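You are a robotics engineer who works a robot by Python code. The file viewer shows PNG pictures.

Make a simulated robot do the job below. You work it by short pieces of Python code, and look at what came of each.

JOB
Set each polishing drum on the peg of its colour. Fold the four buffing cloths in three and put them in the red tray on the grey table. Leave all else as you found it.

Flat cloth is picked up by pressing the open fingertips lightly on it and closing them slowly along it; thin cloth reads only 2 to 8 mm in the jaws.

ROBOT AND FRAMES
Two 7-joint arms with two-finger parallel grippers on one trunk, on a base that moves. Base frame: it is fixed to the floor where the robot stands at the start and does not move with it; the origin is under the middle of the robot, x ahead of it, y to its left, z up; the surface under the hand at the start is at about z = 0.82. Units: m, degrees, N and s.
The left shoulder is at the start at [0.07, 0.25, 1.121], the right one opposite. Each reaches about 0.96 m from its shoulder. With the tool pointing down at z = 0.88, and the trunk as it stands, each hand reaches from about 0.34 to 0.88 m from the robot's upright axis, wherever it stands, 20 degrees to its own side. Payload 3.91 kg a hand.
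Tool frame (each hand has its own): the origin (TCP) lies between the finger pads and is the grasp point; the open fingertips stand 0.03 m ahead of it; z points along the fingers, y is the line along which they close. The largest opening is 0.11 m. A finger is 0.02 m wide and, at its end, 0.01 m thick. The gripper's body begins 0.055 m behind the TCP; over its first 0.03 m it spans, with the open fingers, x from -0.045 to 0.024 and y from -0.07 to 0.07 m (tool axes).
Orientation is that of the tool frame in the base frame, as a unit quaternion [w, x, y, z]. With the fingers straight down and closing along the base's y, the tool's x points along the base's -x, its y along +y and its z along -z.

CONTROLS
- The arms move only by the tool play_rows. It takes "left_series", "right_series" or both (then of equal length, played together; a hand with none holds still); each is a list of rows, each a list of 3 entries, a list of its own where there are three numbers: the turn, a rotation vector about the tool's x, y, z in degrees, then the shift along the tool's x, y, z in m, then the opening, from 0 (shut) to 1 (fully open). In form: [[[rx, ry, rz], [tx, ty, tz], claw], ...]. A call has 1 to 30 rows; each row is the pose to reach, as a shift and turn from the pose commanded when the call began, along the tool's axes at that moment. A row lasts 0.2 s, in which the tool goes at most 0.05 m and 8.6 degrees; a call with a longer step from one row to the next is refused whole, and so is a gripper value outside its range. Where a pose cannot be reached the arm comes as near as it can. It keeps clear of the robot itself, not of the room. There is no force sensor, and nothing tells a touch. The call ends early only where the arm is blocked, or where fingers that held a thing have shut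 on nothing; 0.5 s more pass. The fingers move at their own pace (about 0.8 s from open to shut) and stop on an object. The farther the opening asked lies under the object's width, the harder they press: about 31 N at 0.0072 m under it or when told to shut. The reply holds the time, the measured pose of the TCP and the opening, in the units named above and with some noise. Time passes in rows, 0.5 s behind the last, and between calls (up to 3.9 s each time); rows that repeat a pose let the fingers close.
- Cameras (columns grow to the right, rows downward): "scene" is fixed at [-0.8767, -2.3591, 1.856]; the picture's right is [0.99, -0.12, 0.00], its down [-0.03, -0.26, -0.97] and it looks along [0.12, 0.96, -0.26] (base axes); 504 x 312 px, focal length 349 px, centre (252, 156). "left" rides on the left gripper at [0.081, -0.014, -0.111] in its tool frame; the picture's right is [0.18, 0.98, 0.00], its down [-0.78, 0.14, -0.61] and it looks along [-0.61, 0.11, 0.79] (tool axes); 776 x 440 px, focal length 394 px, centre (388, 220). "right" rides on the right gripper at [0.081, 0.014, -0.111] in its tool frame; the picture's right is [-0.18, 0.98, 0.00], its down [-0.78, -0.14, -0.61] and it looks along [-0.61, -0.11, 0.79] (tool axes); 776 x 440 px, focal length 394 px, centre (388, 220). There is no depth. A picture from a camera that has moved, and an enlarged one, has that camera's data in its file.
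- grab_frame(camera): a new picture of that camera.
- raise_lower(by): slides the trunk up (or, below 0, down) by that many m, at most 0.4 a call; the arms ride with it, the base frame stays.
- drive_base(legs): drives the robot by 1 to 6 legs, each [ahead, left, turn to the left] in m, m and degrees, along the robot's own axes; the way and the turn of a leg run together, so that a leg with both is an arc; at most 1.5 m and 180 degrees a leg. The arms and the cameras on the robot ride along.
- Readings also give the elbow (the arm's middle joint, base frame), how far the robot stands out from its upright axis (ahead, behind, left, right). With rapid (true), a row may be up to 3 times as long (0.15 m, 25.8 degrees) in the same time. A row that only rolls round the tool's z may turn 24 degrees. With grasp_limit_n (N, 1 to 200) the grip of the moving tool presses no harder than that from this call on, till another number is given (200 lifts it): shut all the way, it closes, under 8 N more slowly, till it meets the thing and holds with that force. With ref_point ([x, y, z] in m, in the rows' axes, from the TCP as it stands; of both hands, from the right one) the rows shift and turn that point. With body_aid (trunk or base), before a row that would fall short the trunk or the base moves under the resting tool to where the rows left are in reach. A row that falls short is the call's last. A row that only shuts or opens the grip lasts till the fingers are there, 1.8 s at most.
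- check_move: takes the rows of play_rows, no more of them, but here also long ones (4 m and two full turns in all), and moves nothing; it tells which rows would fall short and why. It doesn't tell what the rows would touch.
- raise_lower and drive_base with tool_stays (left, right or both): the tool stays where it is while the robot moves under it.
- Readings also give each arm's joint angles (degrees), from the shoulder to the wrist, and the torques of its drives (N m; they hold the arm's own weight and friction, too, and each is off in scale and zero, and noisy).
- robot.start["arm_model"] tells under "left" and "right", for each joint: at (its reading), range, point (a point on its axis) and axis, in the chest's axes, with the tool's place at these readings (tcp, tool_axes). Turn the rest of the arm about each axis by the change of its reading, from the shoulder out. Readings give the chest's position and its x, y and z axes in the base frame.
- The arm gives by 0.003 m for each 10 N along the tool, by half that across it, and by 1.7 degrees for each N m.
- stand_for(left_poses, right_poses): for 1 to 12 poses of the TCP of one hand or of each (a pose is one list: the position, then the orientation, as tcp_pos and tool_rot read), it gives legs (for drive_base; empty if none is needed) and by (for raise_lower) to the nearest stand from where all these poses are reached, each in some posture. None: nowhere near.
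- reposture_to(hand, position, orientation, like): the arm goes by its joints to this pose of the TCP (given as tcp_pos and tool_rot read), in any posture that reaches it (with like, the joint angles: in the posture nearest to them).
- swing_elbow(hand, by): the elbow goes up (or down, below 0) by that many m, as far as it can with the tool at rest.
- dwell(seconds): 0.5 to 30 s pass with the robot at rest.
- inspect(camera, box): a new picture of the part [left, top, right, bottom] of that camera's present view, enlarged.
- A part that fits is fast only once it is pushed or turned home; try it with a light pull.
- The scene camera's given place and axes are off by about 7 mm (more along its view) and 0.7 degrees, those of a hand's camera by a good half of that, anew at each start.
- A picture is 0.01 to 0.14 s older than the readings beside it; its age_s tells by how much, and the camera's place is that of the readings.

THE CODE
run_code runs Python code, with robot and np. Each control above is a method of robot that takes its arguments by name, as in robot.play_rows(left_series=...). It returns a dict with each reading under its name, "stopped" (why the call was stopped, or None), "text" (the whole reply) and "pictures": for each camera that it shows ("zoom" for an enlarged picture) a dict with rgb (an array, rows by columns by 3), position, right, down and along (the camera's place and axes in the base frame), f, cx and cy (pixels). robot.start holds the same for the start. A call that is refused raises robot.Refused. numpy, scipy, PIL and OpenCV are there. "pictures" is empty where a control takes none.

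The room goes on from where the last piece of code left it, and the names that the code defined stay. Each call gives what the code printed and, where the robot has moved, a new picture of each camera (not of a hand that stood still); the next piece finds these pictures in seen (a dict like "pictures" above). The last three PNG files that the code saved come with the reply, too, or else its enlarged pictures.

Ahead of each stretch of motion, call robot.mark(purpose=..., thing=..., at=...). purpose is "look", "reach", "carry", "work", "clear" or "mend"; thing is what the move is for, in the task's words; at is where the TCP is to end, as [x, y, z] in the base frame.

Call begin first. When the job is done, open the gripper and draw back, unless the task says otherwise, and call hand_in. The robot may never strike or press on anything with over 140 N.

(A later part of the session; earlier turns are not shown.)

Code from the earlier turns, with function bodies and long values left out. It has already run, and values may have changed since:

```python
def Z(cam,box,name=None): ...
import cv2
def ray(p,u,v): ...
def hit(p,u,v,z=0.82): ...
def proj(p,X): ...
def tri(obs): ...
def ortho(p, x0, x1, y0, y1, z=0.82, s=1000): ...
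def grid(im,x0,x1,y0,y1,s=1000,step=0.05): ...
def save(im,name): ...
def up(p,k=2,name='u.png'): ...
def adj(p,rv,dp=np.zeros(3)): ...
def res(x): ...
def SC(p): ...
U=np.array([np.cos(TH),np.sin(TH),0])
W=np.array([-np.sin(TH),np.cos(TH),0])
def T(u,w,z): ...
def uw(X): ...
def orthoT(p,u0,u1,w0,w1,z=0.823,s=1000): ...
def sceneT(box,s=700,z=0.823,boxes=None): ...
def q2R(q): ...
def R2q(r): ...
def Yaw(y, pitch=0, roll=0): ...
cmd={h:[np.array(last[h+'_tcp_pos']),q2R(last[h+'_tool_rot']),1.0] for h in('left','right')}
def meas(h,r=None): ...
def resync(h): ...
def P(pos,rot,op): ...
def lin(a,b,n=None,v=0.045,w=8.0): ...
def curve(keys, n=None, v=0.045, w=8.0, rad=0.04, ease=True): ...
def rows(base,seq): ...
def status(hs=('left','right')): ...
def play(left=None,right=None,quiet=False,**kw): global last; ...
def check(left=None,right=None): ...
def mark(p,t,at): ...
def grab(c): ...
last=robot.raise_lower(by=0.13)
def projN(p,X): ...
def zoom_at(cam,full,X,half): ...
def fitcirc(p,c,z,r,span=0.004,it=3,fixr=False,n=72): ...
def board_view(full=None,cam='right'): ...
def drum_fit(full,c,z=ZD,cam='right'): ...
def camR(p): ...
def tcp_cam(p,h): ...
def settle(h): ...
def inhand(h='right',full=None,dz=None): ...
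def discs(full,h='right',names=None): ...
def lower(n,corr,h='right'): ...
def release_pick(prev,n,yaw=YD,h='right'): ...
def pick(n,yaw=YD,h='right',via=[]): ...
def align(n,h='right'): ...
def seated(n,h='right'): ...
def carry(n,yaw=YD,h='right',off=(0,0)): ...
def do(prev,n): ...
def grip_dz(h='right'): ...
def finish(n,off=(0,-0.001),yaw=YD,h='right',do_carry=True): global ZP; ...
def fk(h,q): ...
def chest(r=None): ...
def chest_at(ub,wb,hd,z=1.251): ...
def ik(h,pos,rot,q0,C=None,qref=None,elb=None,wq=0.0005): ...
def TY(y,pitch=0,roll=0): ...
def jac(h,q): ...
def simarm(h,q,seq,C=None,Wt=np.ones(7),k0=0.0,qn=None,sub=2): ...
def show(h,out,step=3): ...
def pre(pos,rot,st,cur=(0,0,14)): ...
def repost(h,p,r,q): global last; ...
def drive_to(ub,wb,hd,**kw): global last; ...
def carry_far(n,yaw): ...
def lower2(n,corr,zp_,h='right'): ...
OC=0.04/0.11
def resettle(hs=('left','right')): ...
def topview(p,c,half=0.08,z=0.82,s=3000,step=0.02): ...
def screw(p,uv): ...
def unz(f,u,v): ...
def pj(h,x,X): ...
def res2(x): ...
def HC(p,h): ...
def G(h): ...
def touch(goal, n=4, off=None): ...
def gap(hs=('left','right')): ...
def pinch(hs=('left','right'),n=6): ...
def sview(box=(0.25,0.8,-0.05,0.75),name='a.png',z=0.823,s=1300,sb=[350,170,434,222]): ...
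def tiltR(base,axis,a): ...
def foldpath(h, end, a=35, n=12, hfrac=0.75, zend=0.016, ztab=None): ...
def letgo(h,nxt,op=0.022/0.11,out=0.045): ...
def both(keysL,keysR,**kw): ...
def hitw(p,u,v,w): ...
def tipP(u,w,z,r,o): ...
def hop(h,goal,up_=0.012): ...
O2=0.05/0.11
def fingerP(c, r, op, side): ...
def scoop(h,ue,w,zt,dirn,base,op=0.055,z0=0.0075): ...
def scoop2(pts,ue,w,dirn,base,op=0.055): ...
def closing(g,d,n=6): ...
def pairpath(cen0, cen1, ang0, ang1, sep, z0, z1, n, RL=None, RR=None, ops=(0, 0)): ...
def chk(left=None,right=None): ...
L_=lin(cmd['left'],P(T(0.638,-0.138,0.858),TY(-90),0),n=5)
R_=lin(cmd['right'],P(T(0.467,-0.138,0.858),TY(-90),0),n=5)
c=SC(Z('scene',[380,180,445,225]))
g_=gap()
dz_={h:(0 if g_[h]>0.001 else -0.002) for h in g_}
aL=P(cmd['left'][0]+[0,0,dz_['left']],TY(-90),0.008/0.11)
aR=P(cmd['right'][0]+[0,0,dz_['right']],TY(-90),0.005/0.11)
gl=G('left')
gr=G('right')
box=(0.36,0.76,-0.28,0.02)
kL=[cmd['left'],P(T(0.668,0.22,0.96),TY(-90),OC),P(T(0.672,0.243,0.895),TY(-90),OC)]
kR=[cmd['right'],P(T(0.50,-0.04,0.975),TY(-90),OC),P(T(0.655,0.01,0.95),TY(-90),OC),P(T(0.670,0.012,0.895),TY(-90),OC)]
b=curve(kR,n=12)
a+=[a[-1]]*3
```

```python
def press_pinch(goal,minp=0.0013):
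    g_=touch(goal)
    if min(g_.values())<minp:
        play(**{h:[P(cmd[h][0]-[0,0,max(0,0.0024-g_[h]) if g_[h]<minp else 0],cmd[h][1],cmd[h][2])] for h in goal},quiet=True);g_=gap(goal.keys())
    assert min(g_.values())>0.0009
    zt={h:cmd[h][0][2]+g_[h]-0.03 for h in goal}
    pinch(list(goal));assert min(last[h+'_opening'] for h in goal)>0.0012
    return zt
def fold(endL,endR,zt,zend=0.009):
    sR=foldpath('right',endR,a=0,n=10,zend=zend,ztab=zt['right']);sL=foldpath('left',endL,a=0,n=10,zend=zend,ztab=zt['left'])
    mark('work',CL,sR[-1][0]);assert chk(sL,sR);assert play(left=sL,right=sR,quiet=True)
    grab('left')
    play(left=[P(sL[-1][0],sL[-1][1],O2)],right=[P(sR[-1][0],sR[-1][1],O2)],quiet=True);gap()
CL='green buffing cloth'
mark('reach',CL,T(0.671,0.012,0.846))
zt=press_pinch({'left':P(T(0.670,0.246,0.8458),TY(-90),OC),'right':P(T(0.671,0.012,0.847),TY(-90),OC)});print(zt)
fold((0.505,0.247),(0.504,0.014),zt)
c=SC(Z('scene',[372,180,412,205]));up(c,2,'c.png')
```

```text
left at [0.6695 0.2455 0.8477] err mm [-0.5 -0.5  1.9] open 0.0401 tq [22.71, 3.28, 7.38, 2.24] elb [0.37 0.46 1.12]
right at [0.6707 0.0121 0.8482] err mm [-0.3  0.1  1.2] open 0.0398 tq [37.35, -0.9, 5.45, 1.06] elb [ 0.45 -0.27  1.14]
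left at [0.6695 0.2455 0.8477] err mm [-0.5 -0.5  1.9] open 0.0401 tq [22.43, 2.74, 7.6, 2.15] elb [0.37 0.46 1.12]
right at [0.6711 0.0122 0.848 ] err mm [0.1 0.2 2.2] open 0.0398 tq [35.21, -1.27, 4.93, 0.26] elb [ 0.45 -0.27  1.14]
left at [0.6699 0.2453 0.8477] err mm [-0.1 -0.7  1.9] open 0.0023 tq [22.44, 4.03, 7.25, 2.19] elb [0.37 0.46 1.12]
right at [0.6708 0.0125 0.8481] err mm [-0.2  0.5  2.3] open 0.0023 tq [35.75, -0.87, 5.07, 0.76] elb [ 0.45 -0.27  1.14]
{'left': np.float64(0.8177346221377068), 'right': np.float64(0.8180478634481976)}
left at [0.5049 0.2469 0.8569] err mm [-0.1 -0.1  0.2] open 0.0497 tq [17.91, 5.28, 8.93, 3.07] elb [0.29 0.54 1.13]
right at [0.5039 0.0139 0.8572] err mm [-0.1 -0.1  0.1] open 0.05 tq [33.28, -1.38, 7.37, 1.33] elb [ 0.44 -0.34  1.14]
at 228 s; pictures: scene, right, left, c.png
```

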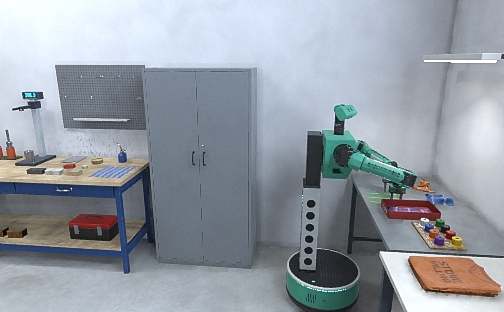

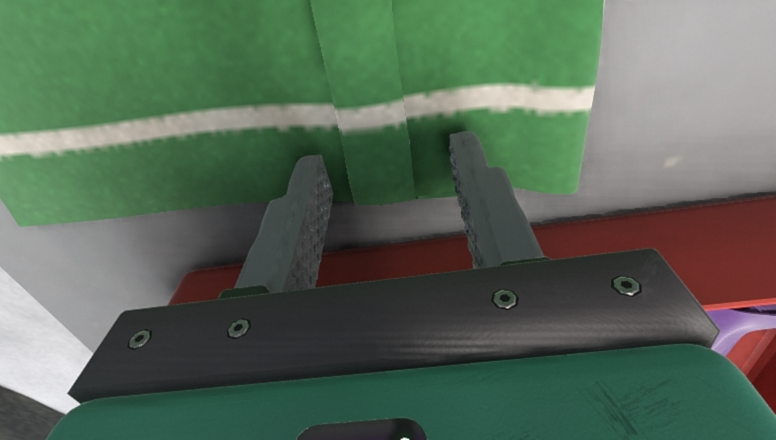

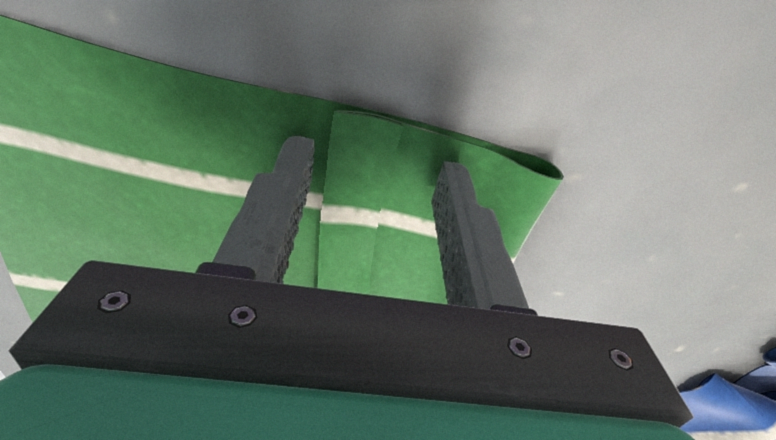

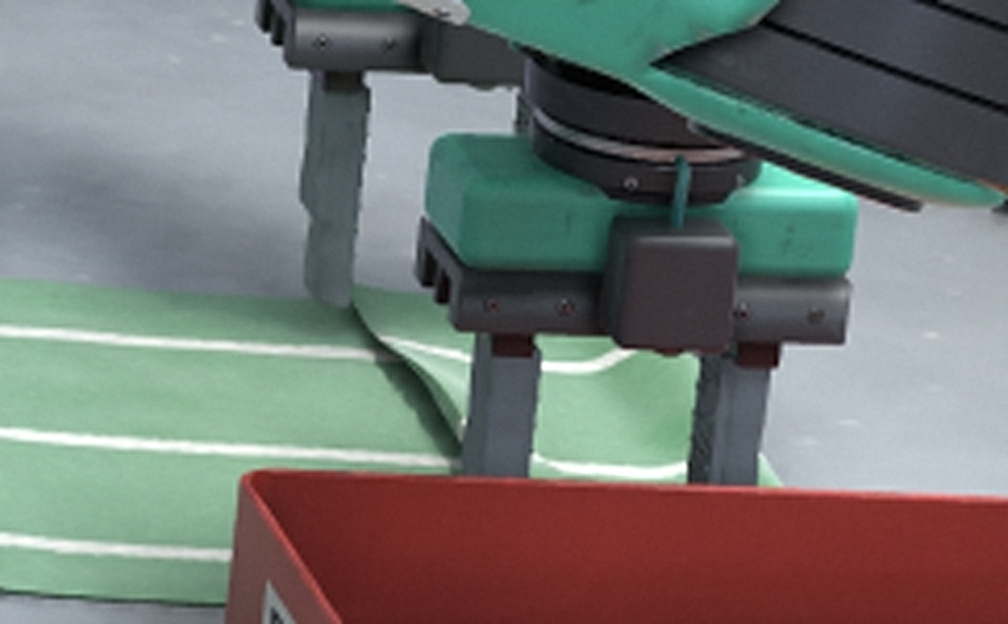

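```python
gl=G('left');gr=G('right')
zl=HC(Z('left',[290,90,470,240]),'left');zr=HC(Z('right',[300,70,480,220]),'right');save(zl['rgb'],'a.png');save(zr['rgb'],'b.png')
eL=uw(hit(gl,393,160,0.823));eR=uw(hit(gr,410,160,0.824));print(eL,uw(hit(gl,327,160,0.823)),eR,uw(hit(gr,346,160,0.824)))
```

```text
[0.51086076 0.25169804 0.823     ] [0.48445971 0.24675881 0.823     ] [0.51275205 0.01387159 0.824     ] [0.48653591 0.0182829  0.824     ]
at 228 s; pictures: a.png, b.png
```

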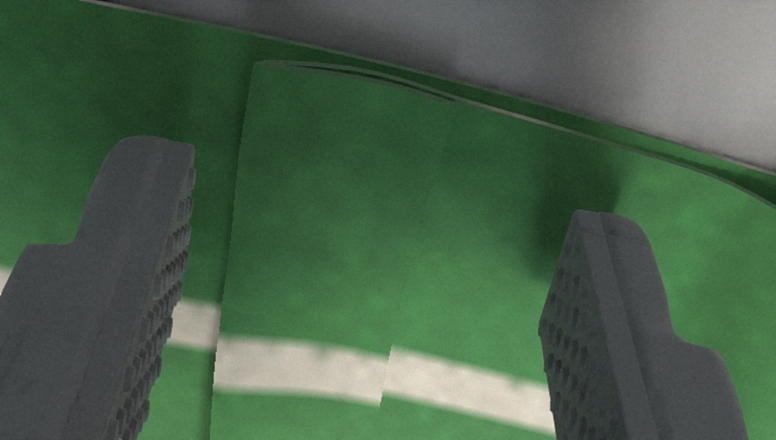

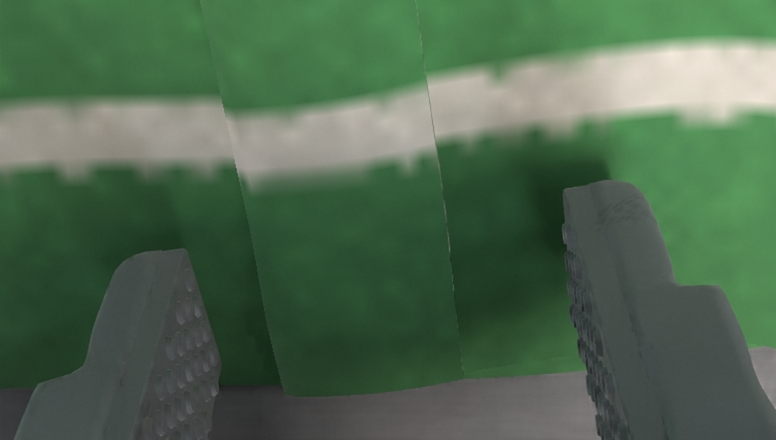

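```python
def hem_rows(h,ue,w,z0,dirn,pts,base=None):
    base=base or TY(-90);side=-dirn*np.sign(base.apply([0,1,0])@U)
    return [fingerP(T(ue+dirn*a,w,z0+z),tiltR(base,W,-dirn*t),op,side) for a,z,t,op in pts]
pts=[(-0.010,0.005,-1,0.05),(-0.004,0.001,-1.5,0.05),(-0.003,0.0,-1.5,0.05),(0.001,0.0,-1.5,0.05),(0.004,0.001,-1,0.05),(0.006,0.005,0,0.05),(0.0085,0.010,3,0.05)]
sL=hem_rows('left',0.5108,0.249,0.819,-1,pts);sR=hem_rows('right',0.5128,0.014,0.8193,-1,pts)
mark('work',CL,sR[-1][0])
if chk(sL,sR): play(left=sL,right=sR,quiet=True);gap()
zl=HC(Z('left',[290,90,490,240]),'left');zr=HC(Z('right',[300,70,500,220]),'right');save(zl['rgb'],'a.png');save(zr['rgb'],'b.png')
```

```text
left at [0.4782 0.2493 0.86  ] err mm [-0.7  0.3 -0.3] open 0.0497 tq [17.27, 6.76, 8.47, 3.97] elb [0.29 0.55 1.13]
right at [0.4808 0.0143 0.8616] err mm [-0.1  0.3  1.1] open 0.05 tq [32.17, -1.56, 7.46, 1.93] elb [ 0.44 -0.34  1.14]
at 230 s; pictures: scene, right, left, a.png, b.png
```

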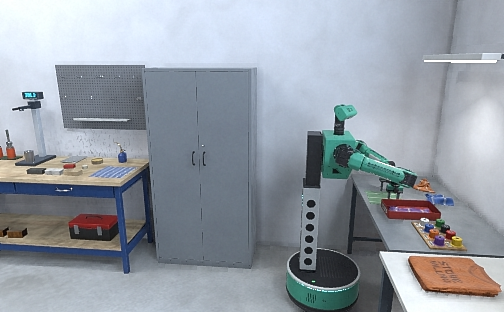

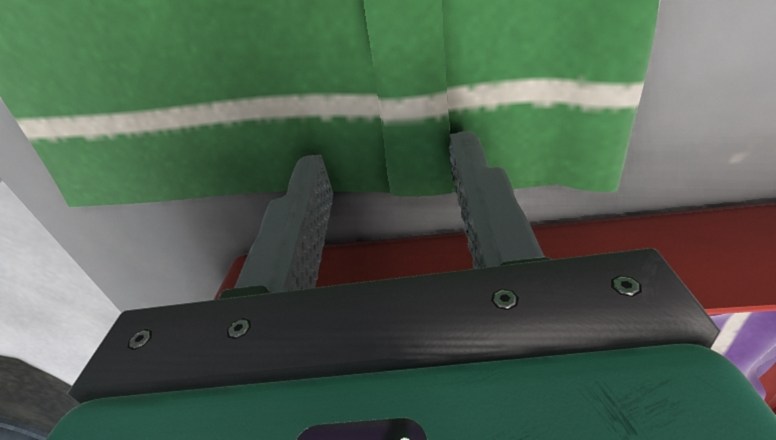

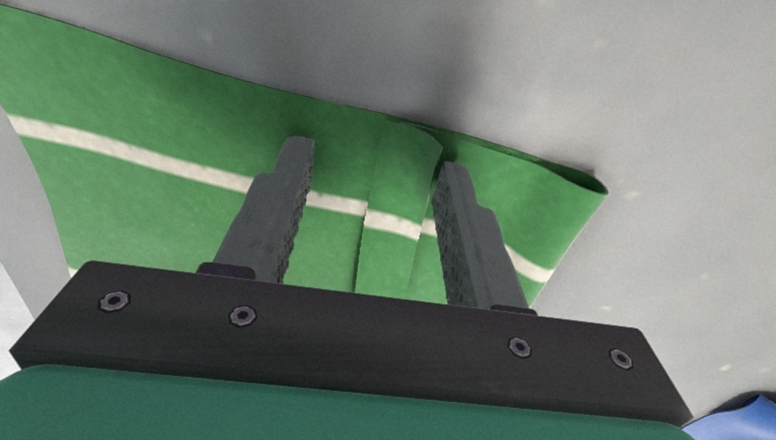

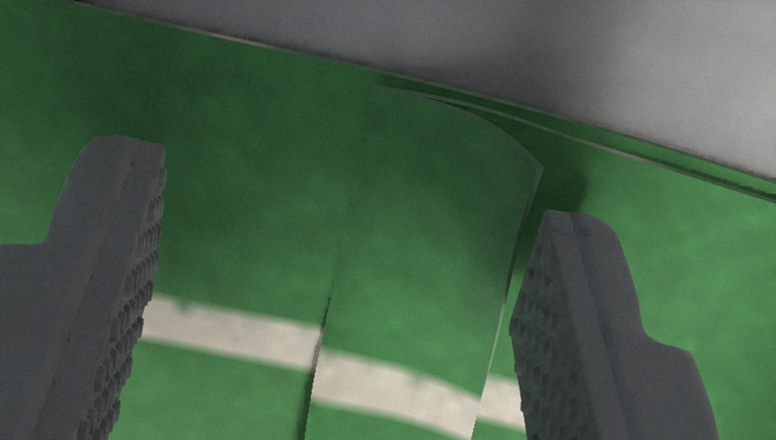

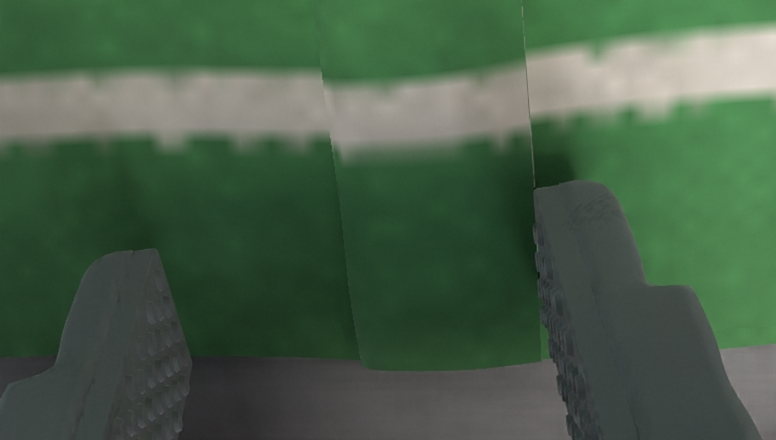

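```python
pts=[(0.005,0.006,8,0.052),(0.006,0.0028,13,0.055),(0.011,0.0035,19,0.058),(0.015,0.008,23,0.06),(0.020,0.014,25,0.06),(0.027,0.0195,25,0.06),(0.038,0.022,25,0.06),(0.053,0.023,22,0.06),(0.072,0.024,16,0.06)]
sL=hem_rows('left',0.5108,0.249,0.819,-1,pts);sR=hem_rows('right',0.5128,0.014,0.8193,-1,pts)
a,b=both([sL[-1],P(T(0.345,0.258,0.90),TY(-90),OC)],[sR[-1],P(T(0.342,0.028,0.90),TY(-90),OC)],v=0.035)
sL+=a;sR+=b
if chk(sL,sR):
    play(left=sL,right=sR);V=resettle();V={h:HC(V[h],h) for h in V}
    c=SC(Z('scene',[366,180,412,208]));up(c,2,'c.png')
    box=(0.27,0.62,-0.05,0.33)
    save(np.concatenate([grid(orthoT(V[h],*box,s=1800,z=0.818),*box,s=1800,step=0.02) for h in('left','right')],1),'a.png')
```

```text
left pos [0.398  0.1667 0.9015] uw [0.3458 0.258  0.9015] err mm [ 0.8 -0.2  1.5] rot err [-0.05  0.25  0.03] open 0.0398 q [58.3, 66.6, -87.2, 136.6, 62.1, -81.3, -18.1] elb [0.352, 0.5279, 1.159]
right pos [ 0.3377 -0.0542  0.9003] uw [0.3408 0.0291 0.9003] err mm [-0.9  1.4  0.3] rot err [-0.14  0.18  0.1 ] open 0.0398 q [75.1, 11.6, -103.5, 118.2, -110.8, 83.0, 19.4] elb [0.3511, -0.4211, 1.1452]
left settled err mm [-0.1  0.3 -0.1] rot [-0.05  0.14 -0.01]
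right settled err mm [-0.2  1.1 -0.2] rot [-0.11  0.16  0.1 ]
at 233 s; pictures: scene, right, left, c.png, a.png
```

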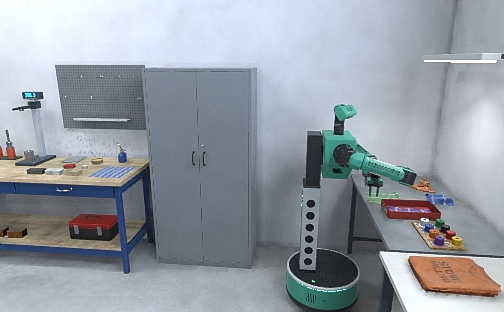

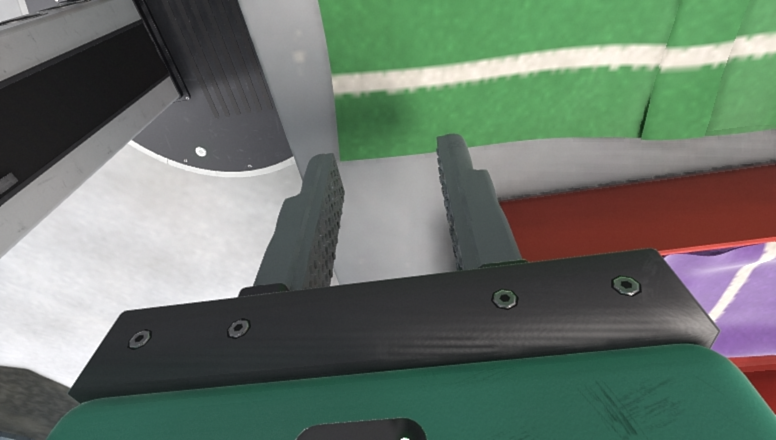

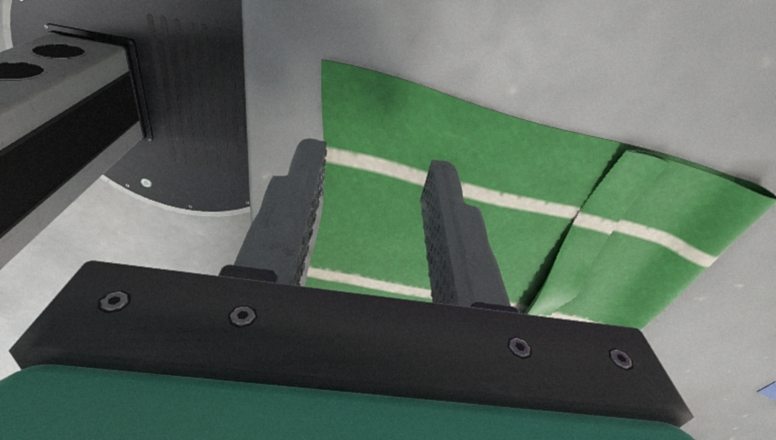

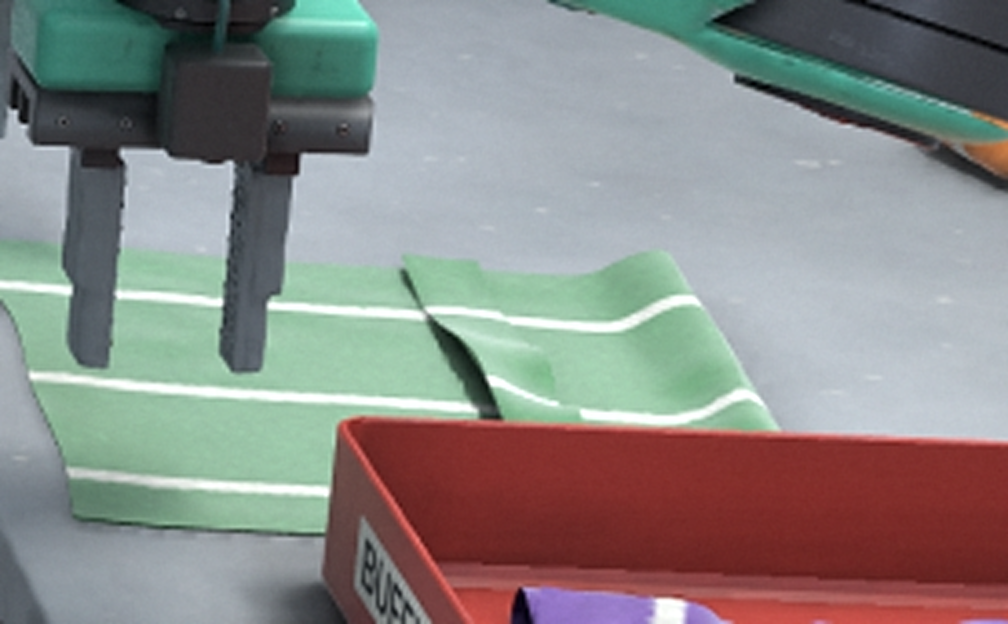

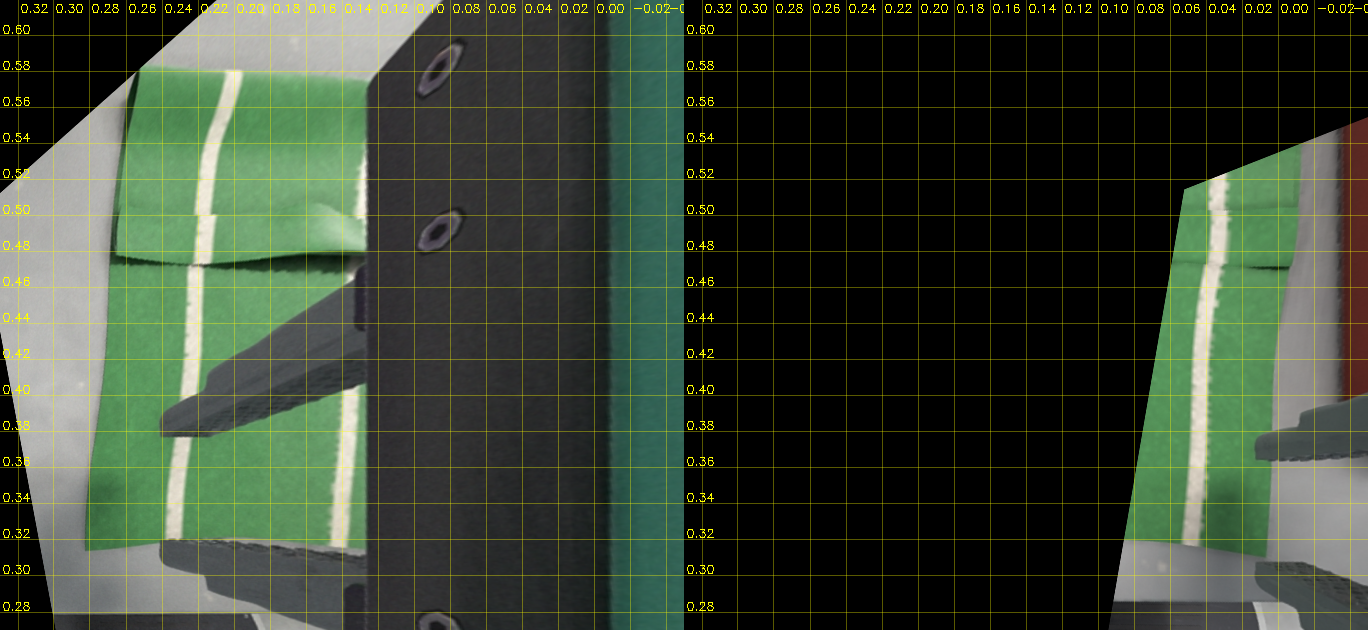

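```python
print('crease L',uw(hit(V['left'],716,261,0.826)),uw(hit(V['left'],775,196,0.826)))
o36=0.038/0.11
mark('mend',CL,T(0.565,0.012,0.848))
a,b=both([cmd['left'],P(T(0.562,0.245,0.90),TY(-90),o36),P(T(0.565,0.245,0.882),TY(-90),o36)],[cmd['right'],P(T(0.562,0.012,0.90),TY(-90),o36),P(T(0.565,0.012,0.882),TY(-90),o36)],rad=0.015)
play(left=a,right=b,quiet=True);V=resettle();V={h:HC(V[h],h) for h in V}
save(np.concatenate([topview(V['left'],(0.54,0.24),z=0.826),topview(V['right'],(0.54,0.01),z=0.826)],1),'a.png')
```

```text
crease L [0.57122136 0.20737443 0.826     ] [0.5692746  0.25785377 0.826     ]
left settled err mm [-0.3 -0.1  0.6] rot [-0.01  0.12 -0.04]
right settled err mm [ 0.2 -0.4  0.5] rot [ 0.03 -0.03  0.11]
at 235 s; pictures: scene, right, left, a.png
```

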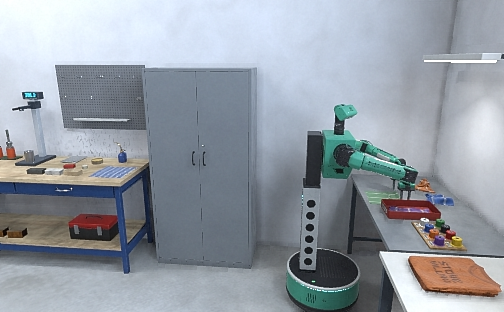

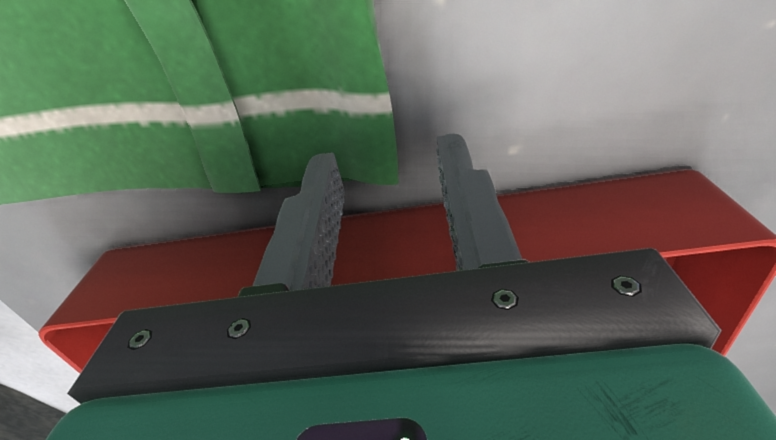

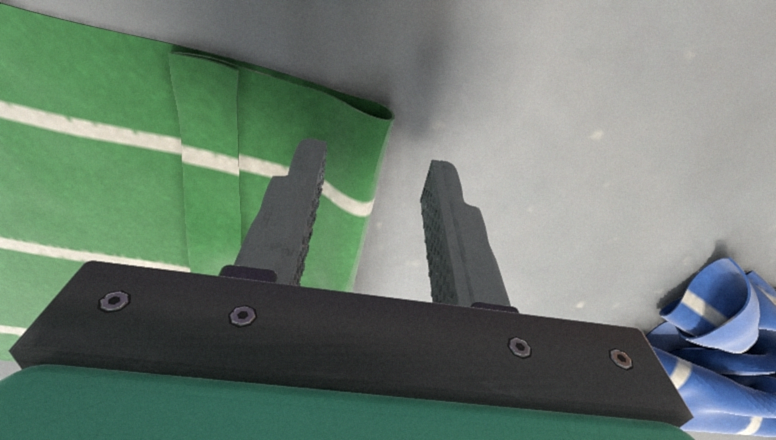

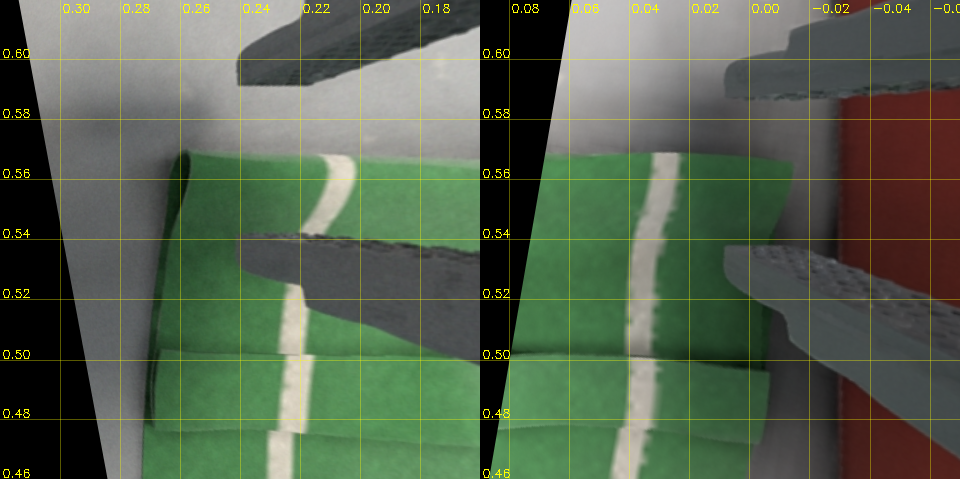

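```python
pl=G('left'); pr=G('right')
save(pl['rgb'],'l.png') if False else None
```

```text
at 235 s; pictures: none, as the robot has not moved
```

```python
pl=G('left'); pr=G('right')
up(pl,2,'l.png'); up(pr,2,'r.png')
sview(name='a.png',box=(0.25,1.02,-0.3,0.75),sb=[350,165,470,235],s=1000)
for h in ('left','right'): print(h,np.round(uw(cmd[h][0]),4),cmd[h][2],last[h+'_opening'])
```

```text
left [0.5648 0.2448 0.8826] 0.34545454545454546 0.0398
right [0.5653 0.0117 0.8825] 0.34545454545454546 0.0398
at 235 s; pictures: l.png, r.png, a.png
```

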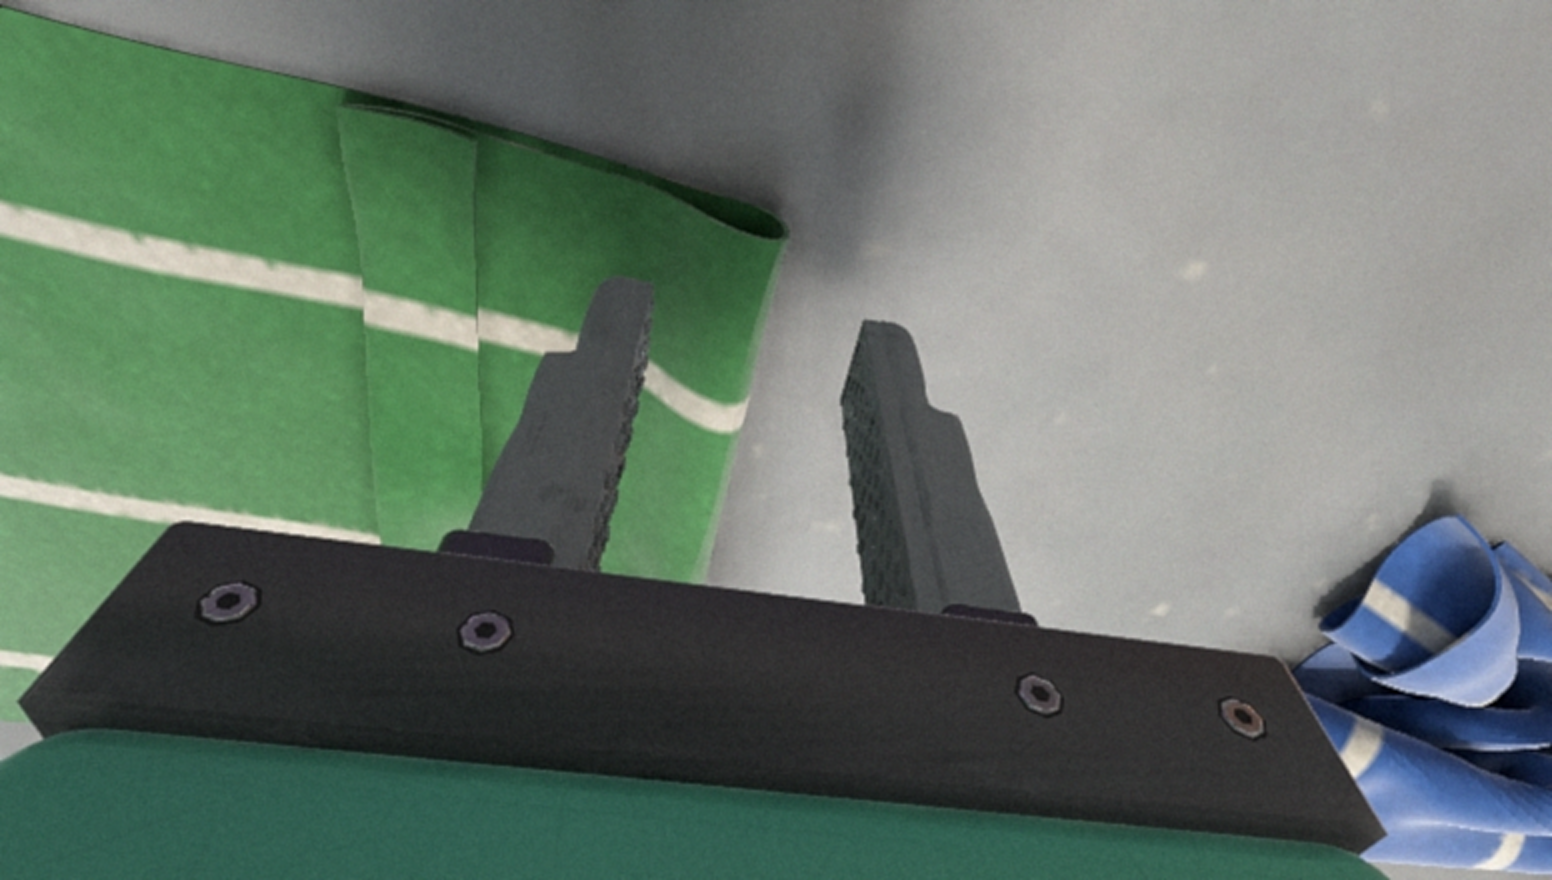

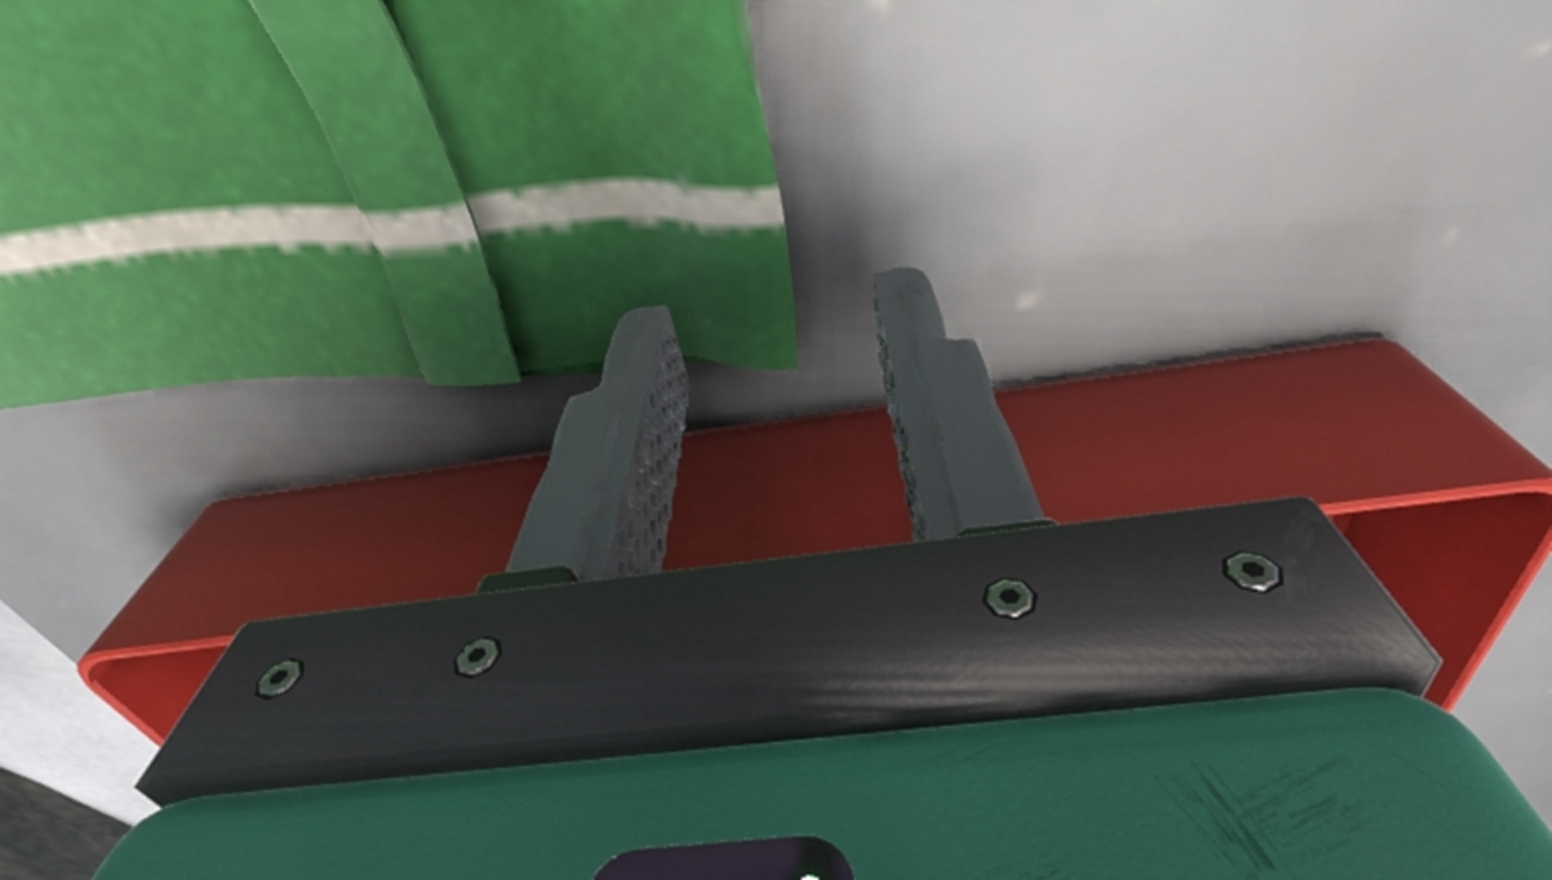

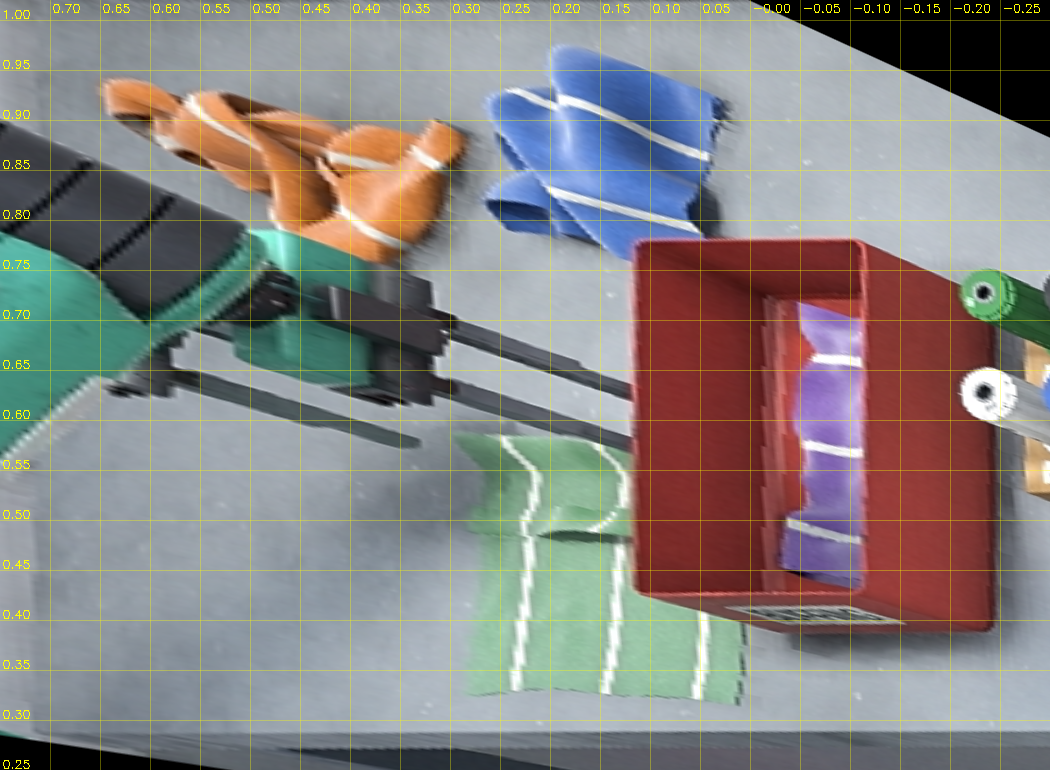

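```python
import time
def pairT(cen,ang,sep,ztip,yaw0,o=0,tilt=0):
    # pair of poses; ang: turn of the pair (0: left on +w side); yaw0: hand yaw at ang 0
    d=np.array([-np.sin(np.radians(ang)),np.cos(np.radians(ang))])*sep/2
    r=TY(yaw0+ang)
    if tilt: r=tiltR(r,np.cos(np.radians(ang))*W-np.sin(np.radians(ang))*U,tilt)
    c=np.array(cen)
    return tipP(*(c+d),ztip,r,o),tipP(*(c-d),ztip,r,o)
keys=[pairT((0.543,0.1285),0,0.233,0.82,-90),pairT((0.46,0.1285),0,0.233,0.94,-90),pairT((0.46,0.1285),-10,0.233,1.07,-90),pairT((0.5,0.11),-45,0.233,1.11,-90),pairT((0.545,0.0),-90,0.233,1.11,-90),pairT((0.545,-0.07),-90,0.233,1.06,-90),pairT((0.545,-0.215),-90,0.233,0.94,-90),pairT((0.545,-0.1),-90,0.233,0.84,-90)]
print(chk([k[0] for k in keys],[k[1] for k in keys]))
for i,h in enumerate(('left','right')):
    s=curve([cmd[h]]+[k[i] for k in keys]);show(h,simarm(h,last[h+'_joint angles'],s),3)
try:
    import numba; print('numba')
except Exception as e: print(e)
import shutil; print(shutil.which('gcc'),shutil.which('cc'))
```

```text
True
  l 0 [ 64  48 -85 100  70 -79 -37] elb [0.32 0.52 1.13] err 0.0
  l 3 [ 69  57 -82 120  75 -88 -27] elb [0.29 0.57 1.17] err 0.0
  l 6 [ 81  55 -75 120  89 -99 -36] elb [0.3  0.56 1.22] err 0.0
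  l 9 [  86   46  -74  107   91 -103  -63] elb [0.36 0.51 1.23] err 0.0
  l 12 [  88   33  -75   94   89 -104  -86] elb [0.41 0.45 1.24] err 0.0
  l 15 [  90   18  -77   79   87 -102 -109] elb [0.45 0.35 1.25] err 0.0
  l 18 [  87    3  -81   64   83  -97 -119] elb [0.46 0.24 1.24] err 0.0
  l 21 [  82  -13  -84   44   80  -90 -123] elb [0.45 0.13 1.2 ] err 0.0
  l 24 [  75  -11  -88   44   76  -83 -124] elb [0.44 0.14 1.15] err 0.0
  l 26 [  72   -5  -90   50   75  -80 -124] elb [0.44 0.19 1.13] err 0.0
  r 0 [  75   13 -100   86 -104   76  -14] elb [ 0.44 -0.33  1.15] err 0.0
  r 3 [  82   17  -97  106 -100   83    0] elb [ 0.45 -0.35  1.2 ] err 0.0
  r 6 [ 91  17 -87 112 -88  92  16] elb [ 0.45 -0.36  1.26] err 0.0
  r 9 [ 95  16 -85 112 -83  94  42] elb [ 0.45 -0.35  1.29] err 0.0
  r 12 [ 97  16 -85 113 -81  94  66] elb [ 0.45 -0.35  1.3 ] err 0.0
  r 15 [ 98  19 -86 114 -81  93  88] elb [ 0.44 -0.37  1.31] err 0.0
  r 18 [ 92  34 -91 124 -89  89  89] elb [ 0.4  -0.47  1.27] err 0.0
  r 21 [  85   50  -98  127 -100   82   78] elb [ 0.33 -0.55  1.22] err 0.0
  r 24 [  75   35 -103  118 -111   77   87] elb [ 0.39 -0.47  1.16] err 0.0
  r 25 [  74   33 -103  116 -112   77   88] elb [ 0.4  -0.46  1.15] err 0.0
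No module named 'numba'
None None
at 235 s; pictures: scene
```

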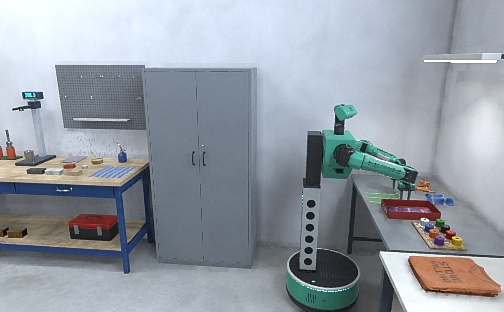

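```python
class Rope:
    def __init__(s,X,Lg=0.021,mu=0.7,floor=None,th=0.0025,damp=3.0):
        s.x=np.array(X,float);s.v=np.zeros_like(s.x);s.N=len(X);s.l0=np.linalg.norm(np.diff(s.x,axis=0),axis=1)
        s.m=np.r_[s.l0,0]/2+np.r_[0,s.l0]/2;s.B=Lg**3;s.mu=mu;s.floor=floor or (lambda w:0*w);s.th=th;s.damp=damp;s.skip=set();s.side={}
    def step(s,pins,dt=0.01):
        N=s.N;x0=s.x.copy();xh=x0+dt*s.v*(1-s.damp*dt);xh[:,1]-=9.81*dt*dt;x=x0.copy();M=s.m/9.81/dt**2;kc=300.;ks=3000.
        # contact candidates
        A=x0[:-1];D=np.diff(x0,axis=0);Ln=np.linalg.norm(D,axis=1);Tn=D/Ln[:,None];Nn=np.c_[-Tn[:,1],Tn[:,0]]
        rel=x0[:,None]-A[None];tt=(rel*Tn[None]).sum(2)/Ln[None];dd=(rel*Nn[None]).sum(2)
        ii,jj=np.meshgrid(np.arange(N),np.arange(N-1),indexing='ij')
        ok=(tt>-0.08)&(tt<1.08)&(np.abs(dd)<0.008)&((ii<jj-1)|(ii>jj+2))
        C=[];ns={}
        for i,j in zip(*np.nonzero(ok)):
            if i in pins and j in pins: continue
            sg=np.sign(dd[i,j]) or 1;t=np.clip(tt[i,j],0,1);g=np.zeros(2*N);n=Nn[j]*sg;gt=np.zeros(2*N)
            for k,wt in((i,1),(j,t-1),(j+1,-t)): g[2*k:2*k+2]+=wt*n;gt[2*k:2*k+2]+=wt*Tn[j]
            C.append((g,s.th,gt))
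        f=s.floor(x0[:,0]);df=(s.floor(x0[:,0]+1e-3)-s.floor(x0[:,0]-1e-3))/2e-3
        for i in np.nonzero(x0[:,1]-f<0.012)[0]:
            n=np.array([-df[i],1]);n/=np.linalg.norm(n);g=np.zeros(2*N);gt=g.copy();g[2*i:2*i+2]=n;gt[2*i:2*i+2]=[n[1],-n[0]];C.append((g,n@[x0[i,0],f[i]],gt))
        if C: Gm=np.array([c[0] for c in C]);b=np.array([c[1] for c in C]);Gt=np.array([c[2] for c in C]);lam=kc*np.clip(b-Gm@x0.ravel(),0,None)
        idx=np.arange(N-1)
        for it in range(5):
            H=np.diag(np.repeat(M,2));g=(M[:,None]*(x-xh)).ravel()
            D=np.diff(x,axis=0);Ln=np.linalg.norm(D,axis=1);Tn=D/Ln[:,None];Nn=np.c_[-Tn[:,1],Tn[:,0]]
            J=np.zeros((N-1,N,2));J[idx,idx]=-Tn;J[idx,idx+1]=Tn;J=J.reshape(N-1,-1);H+=ks*J.T@J;g+=ks*J.T@(Ln-s.l0)
            Ja=np.zeros((N-1,N,2));Ja[idx,idx]=-Nn/Ln[:,None];Ja[idx,idx+1]=Nn/Ln[:,None];Ja=Ja.reshape(N-1,-1)
            H+=Ja.T@(Ja*(np.clip(ks*(np.linalg.norm(np.diff(x0,axis=0),axis=1)-s.l0),0,0.5)*Ln)[:,None])
            a=np.arctan2(Tn[:,1],Tn[:,0]);th=(np.diff(a)+np.pi)%(2*np.pi)-np.pi;Jb=Ja[1:]-Ja[:-1];kb=s.B/s.m[1:-1]
            for k in s.skip: kb[k-1]=0
            H+=Jb.T@(Jb*kb[:,None]);g+=Jb.T@(kb*th)
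            if C:
                pen=b-Gm@x.ravel();act=pen>-1e-6;H+=kc*Gm[act].T@Gm[act];g-=kc*Gm[act].T@pen[act]
                ut=Gt@(x-x0).ravel();kf=s.mu*np.minimum(lam,0.1)/np.maximum(np.abs(ut),2e-5 if it else 2e-4);H+=Gt.T@(Gt*kf[:,None]);g+=Gt.T@(kf*ut)
            for k,p in pins.items():
                for c in(0,1): H[2*k+c,2*k+c]+=1e5;g[2*k+c]+=1e5*(x[k,c]-p[c])
            x=x-np.linalg.solve(H,g).reshape(N,2)
        s.v=(x-x0)/dt;s.x=x
def drawrope(frames,box,name,floor=None,k=1500,cols=4):
    ims=[]
    for X in frames:
        im=np.full((int((box[3]-box[2])*k),int((box[1]-box[0])*k),3),255,np.uint8);f=lambda p:(int((p[0]-box[0])*k),int((box[3]-p[1])*k))
        for w_ in np.arange(np.ceil(box[0]/0.02)*0.02,box[1],0.02): cv2.line(im,f((w_,box[2])),f((w_,box[3])),(225,225,225) if abs(w_/0.1-round(w_/0.1))>0.01 else (150,150,255))
        ws=np.linspace(box[0],box[1],100);cv2.polylines(im,[np.array([f(p) for p in zip(ws,floor(ws) if floor else 0*ws)])],False,(150,0,150))
        cv2.polylines(im,[np.array([f(p) for p in X])],False,(0,120,0),1,cv2.LINE_AA);cv2.circle(im,f(X[0]),3,(255,0,0));cv2.circle(im,f(X[-1]),3,(0,0,255));cv2.rectangle(im,(0,0),(im.shape[1]-1,im.shape[0]-1),0);ims.append(im)
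    while len(ims)%cols: ims.append(ims[0]*0+255)
    save(np.vstack([np.hstack(ims[i:i+cols]) for i in range(0,len(ims),cols)]),name)
def laysim(path,ll=0.23,lf=0.094,ridge=0.03,floor=None,Lg=0.021,mu=0.7,every=1,release=True):
    # path: rows (w,h[,tilt]) every 0.2 s; the flap is on the +w side
    w0,h0=path[0][:2];n1=int(round(ll/0.0125));n2=int(round(lf/0.0125));e=0.0015
    X=[(w0-e,h0-ll+ll*i/n1) for i in range(n1+1)]+[(w0-e,h0+ridge/2),(w0,h0+ridge),(w0+e,h0+ridge/2)]+[(w0+e,h0-lf*i/n2) for i in range(n2+1)]
    r=Rope(X,floor=floor,Lg=Lg,mu=mu);off={k:r.x[k]-[w0,h0] for k in range(n1,n1+5)};fr=[]
    path=np.array([list(p)+[0]*(3-len(p)) for p in path])
    for i in range(1,len(path)):
        for t in np.arange(1,21)/20:
            c=path[i-1]*(1-t)+path[i]*t;a=np.radians(-c[2]);Rm=np.array([[np.cos(a),-np.sin(a)],[np.sin(a),np.cos(a)]]);r.step({k:c[:2]+Rm@o for k,o in off.items()})
        if i%every==0 or i==len(path)-1: fr.append(r.x.copy())
    if release:
        for t in range(100): r.step({})
        fr.append(r.x.copy())
    return fr
# calibrate loop height
for Lg in(0.018,0.022,0.026):
    X=[(0.0133*i,0) for i in range(19)];X+=[(X[-1][0]+0.01,0.009)];X+=[(X[-2][0]-0.0133*i,0.018) for i in range(10)]
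    r=Rope(X,Lg=Lg,th=0.0015)
    for t in range(120): r.step({})
    print(Lg,r.x[:,1].max())
p=SC(Z('scene',[380,180,445,225]));up(p,1,'s.png')
```

```text
0.018 0.014779786853760952
0.022 0.018837313642567154
0.026 0.020935530559104708
at 235 s; pictures: s.png
```

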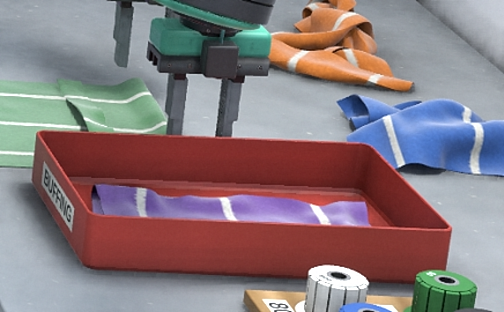

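```python
def flo(w,hh=0.016,c=0.005):
    w=np.asarray(w,float);x=np.abs(w+0.14)
    return np.interp(x,[0,0.015,0.035,0.052,0.062,0.070,0.076,0.08],[c,c,(c+hh)/2,hh,hh,hh*0.7,hh*0.2,0])
pathA=[(-0.055,0.26),(-0.06,0.25),(-0.072,0.241),(-0.095,0.229),(-0.12,0.212),(-0.148,0.188),(-0.176,0.162),(-0.2,0.138),(-0.212,0.122),(-0.21,0.112),(-0.195,0.103),(-0.172,0.088),(-0.15,0.068),(-0.128,0.046),(-0.11,0.028),(-0.103,0.018),(-0.103,0.018)]
t0=time.time();fr=laysim(pathA,floor=flo,Lg=0.019);print(time.time()-t0)
drawrope(fr[1:],(-0.25,-0.02,-0.01,0.2),'sim.png',flo,k=1400)
X=fr[-1];print('edge',X[0],'flap',X[-1],'range',X[:,0].min(),X[:,0].max())
```

```text
0.7282850742340088
edge [-0.0639535  0.0128284] flap [-0.1868941   0.01849747] range -0.19006320030096788 -0.0639534993546732
at 235 s; pictures: sim.png
```

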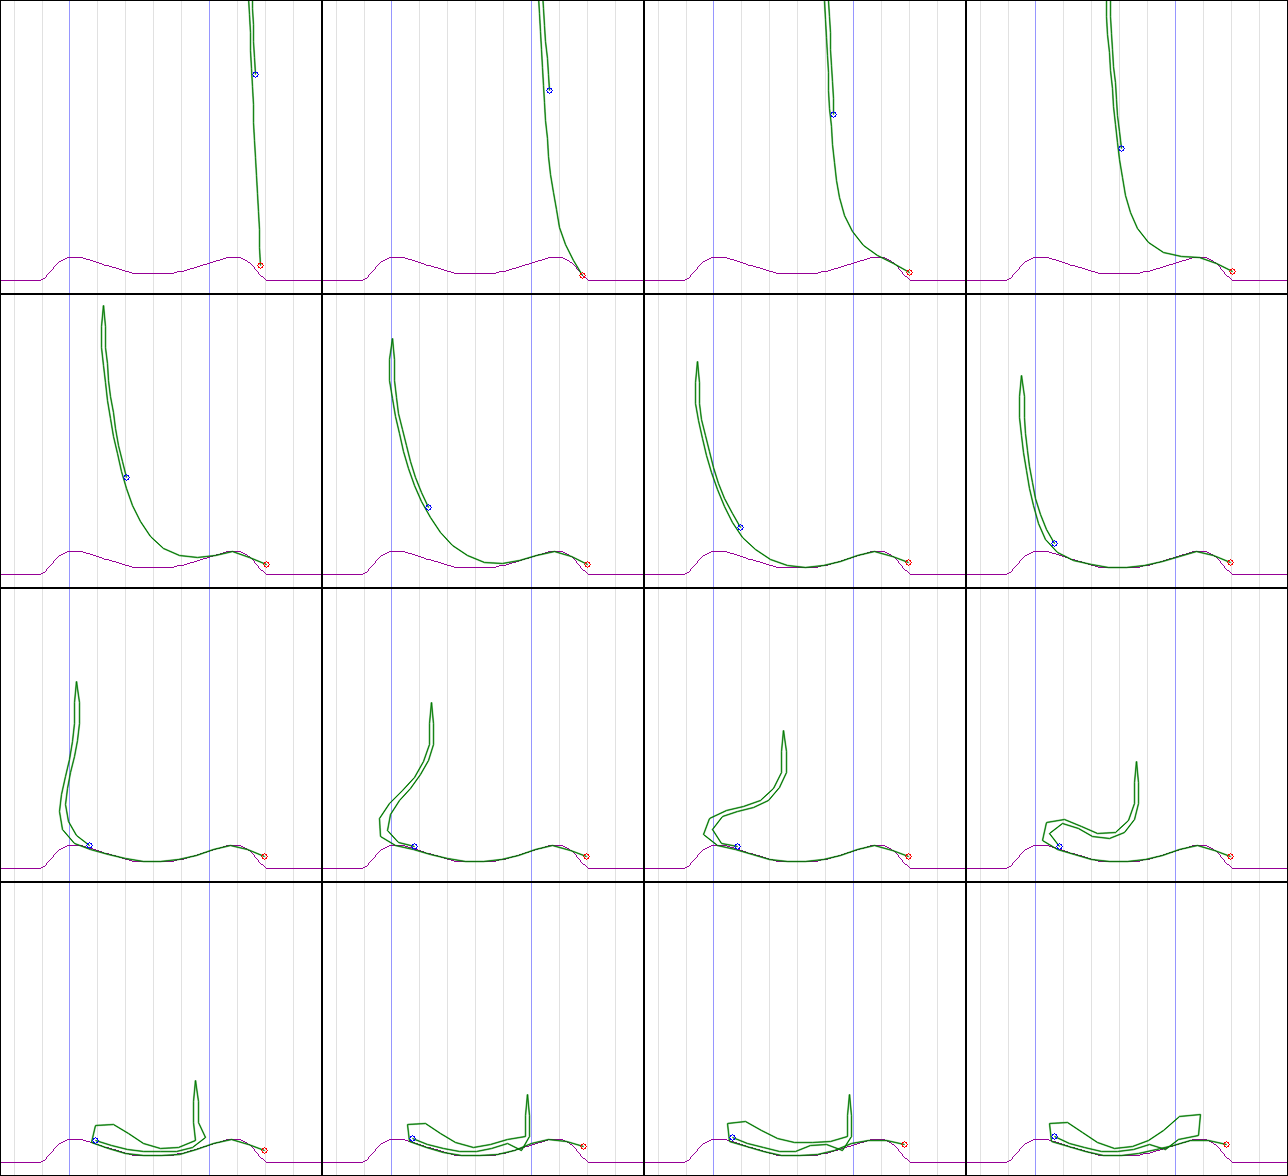

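```python
gL=P(T(0.560,0.245,0.8468),TY(-90),o36);gR=P(T(0.560,0.012,0.8468),TY(-90),o36)
mark('reach',CL,gL[0])
g_=touch({'left':gL,'right':gR})
pl=G('left');pr=G('right');up(pl,1.5,'l.png');up(pr,1.5,'r.png')
```

```text
left at [0.5598 0.2449 0.8488] err mm [-0.2 -0.1  2. ] open 0.0398 tq [18.3, 4.49, 7.74, 2.24] elb [0.32 0.52 1.13]
right at [0.5587 0.012  0.8495] err mm [-1.3 -0.   2.7] open 0.0396 tq [30.45, -1.05, 5.3, 1.09] elb [ 0.44 -0.33  1.14]
at 236 s; pictures: scene, right, left, l.png, r.png
```

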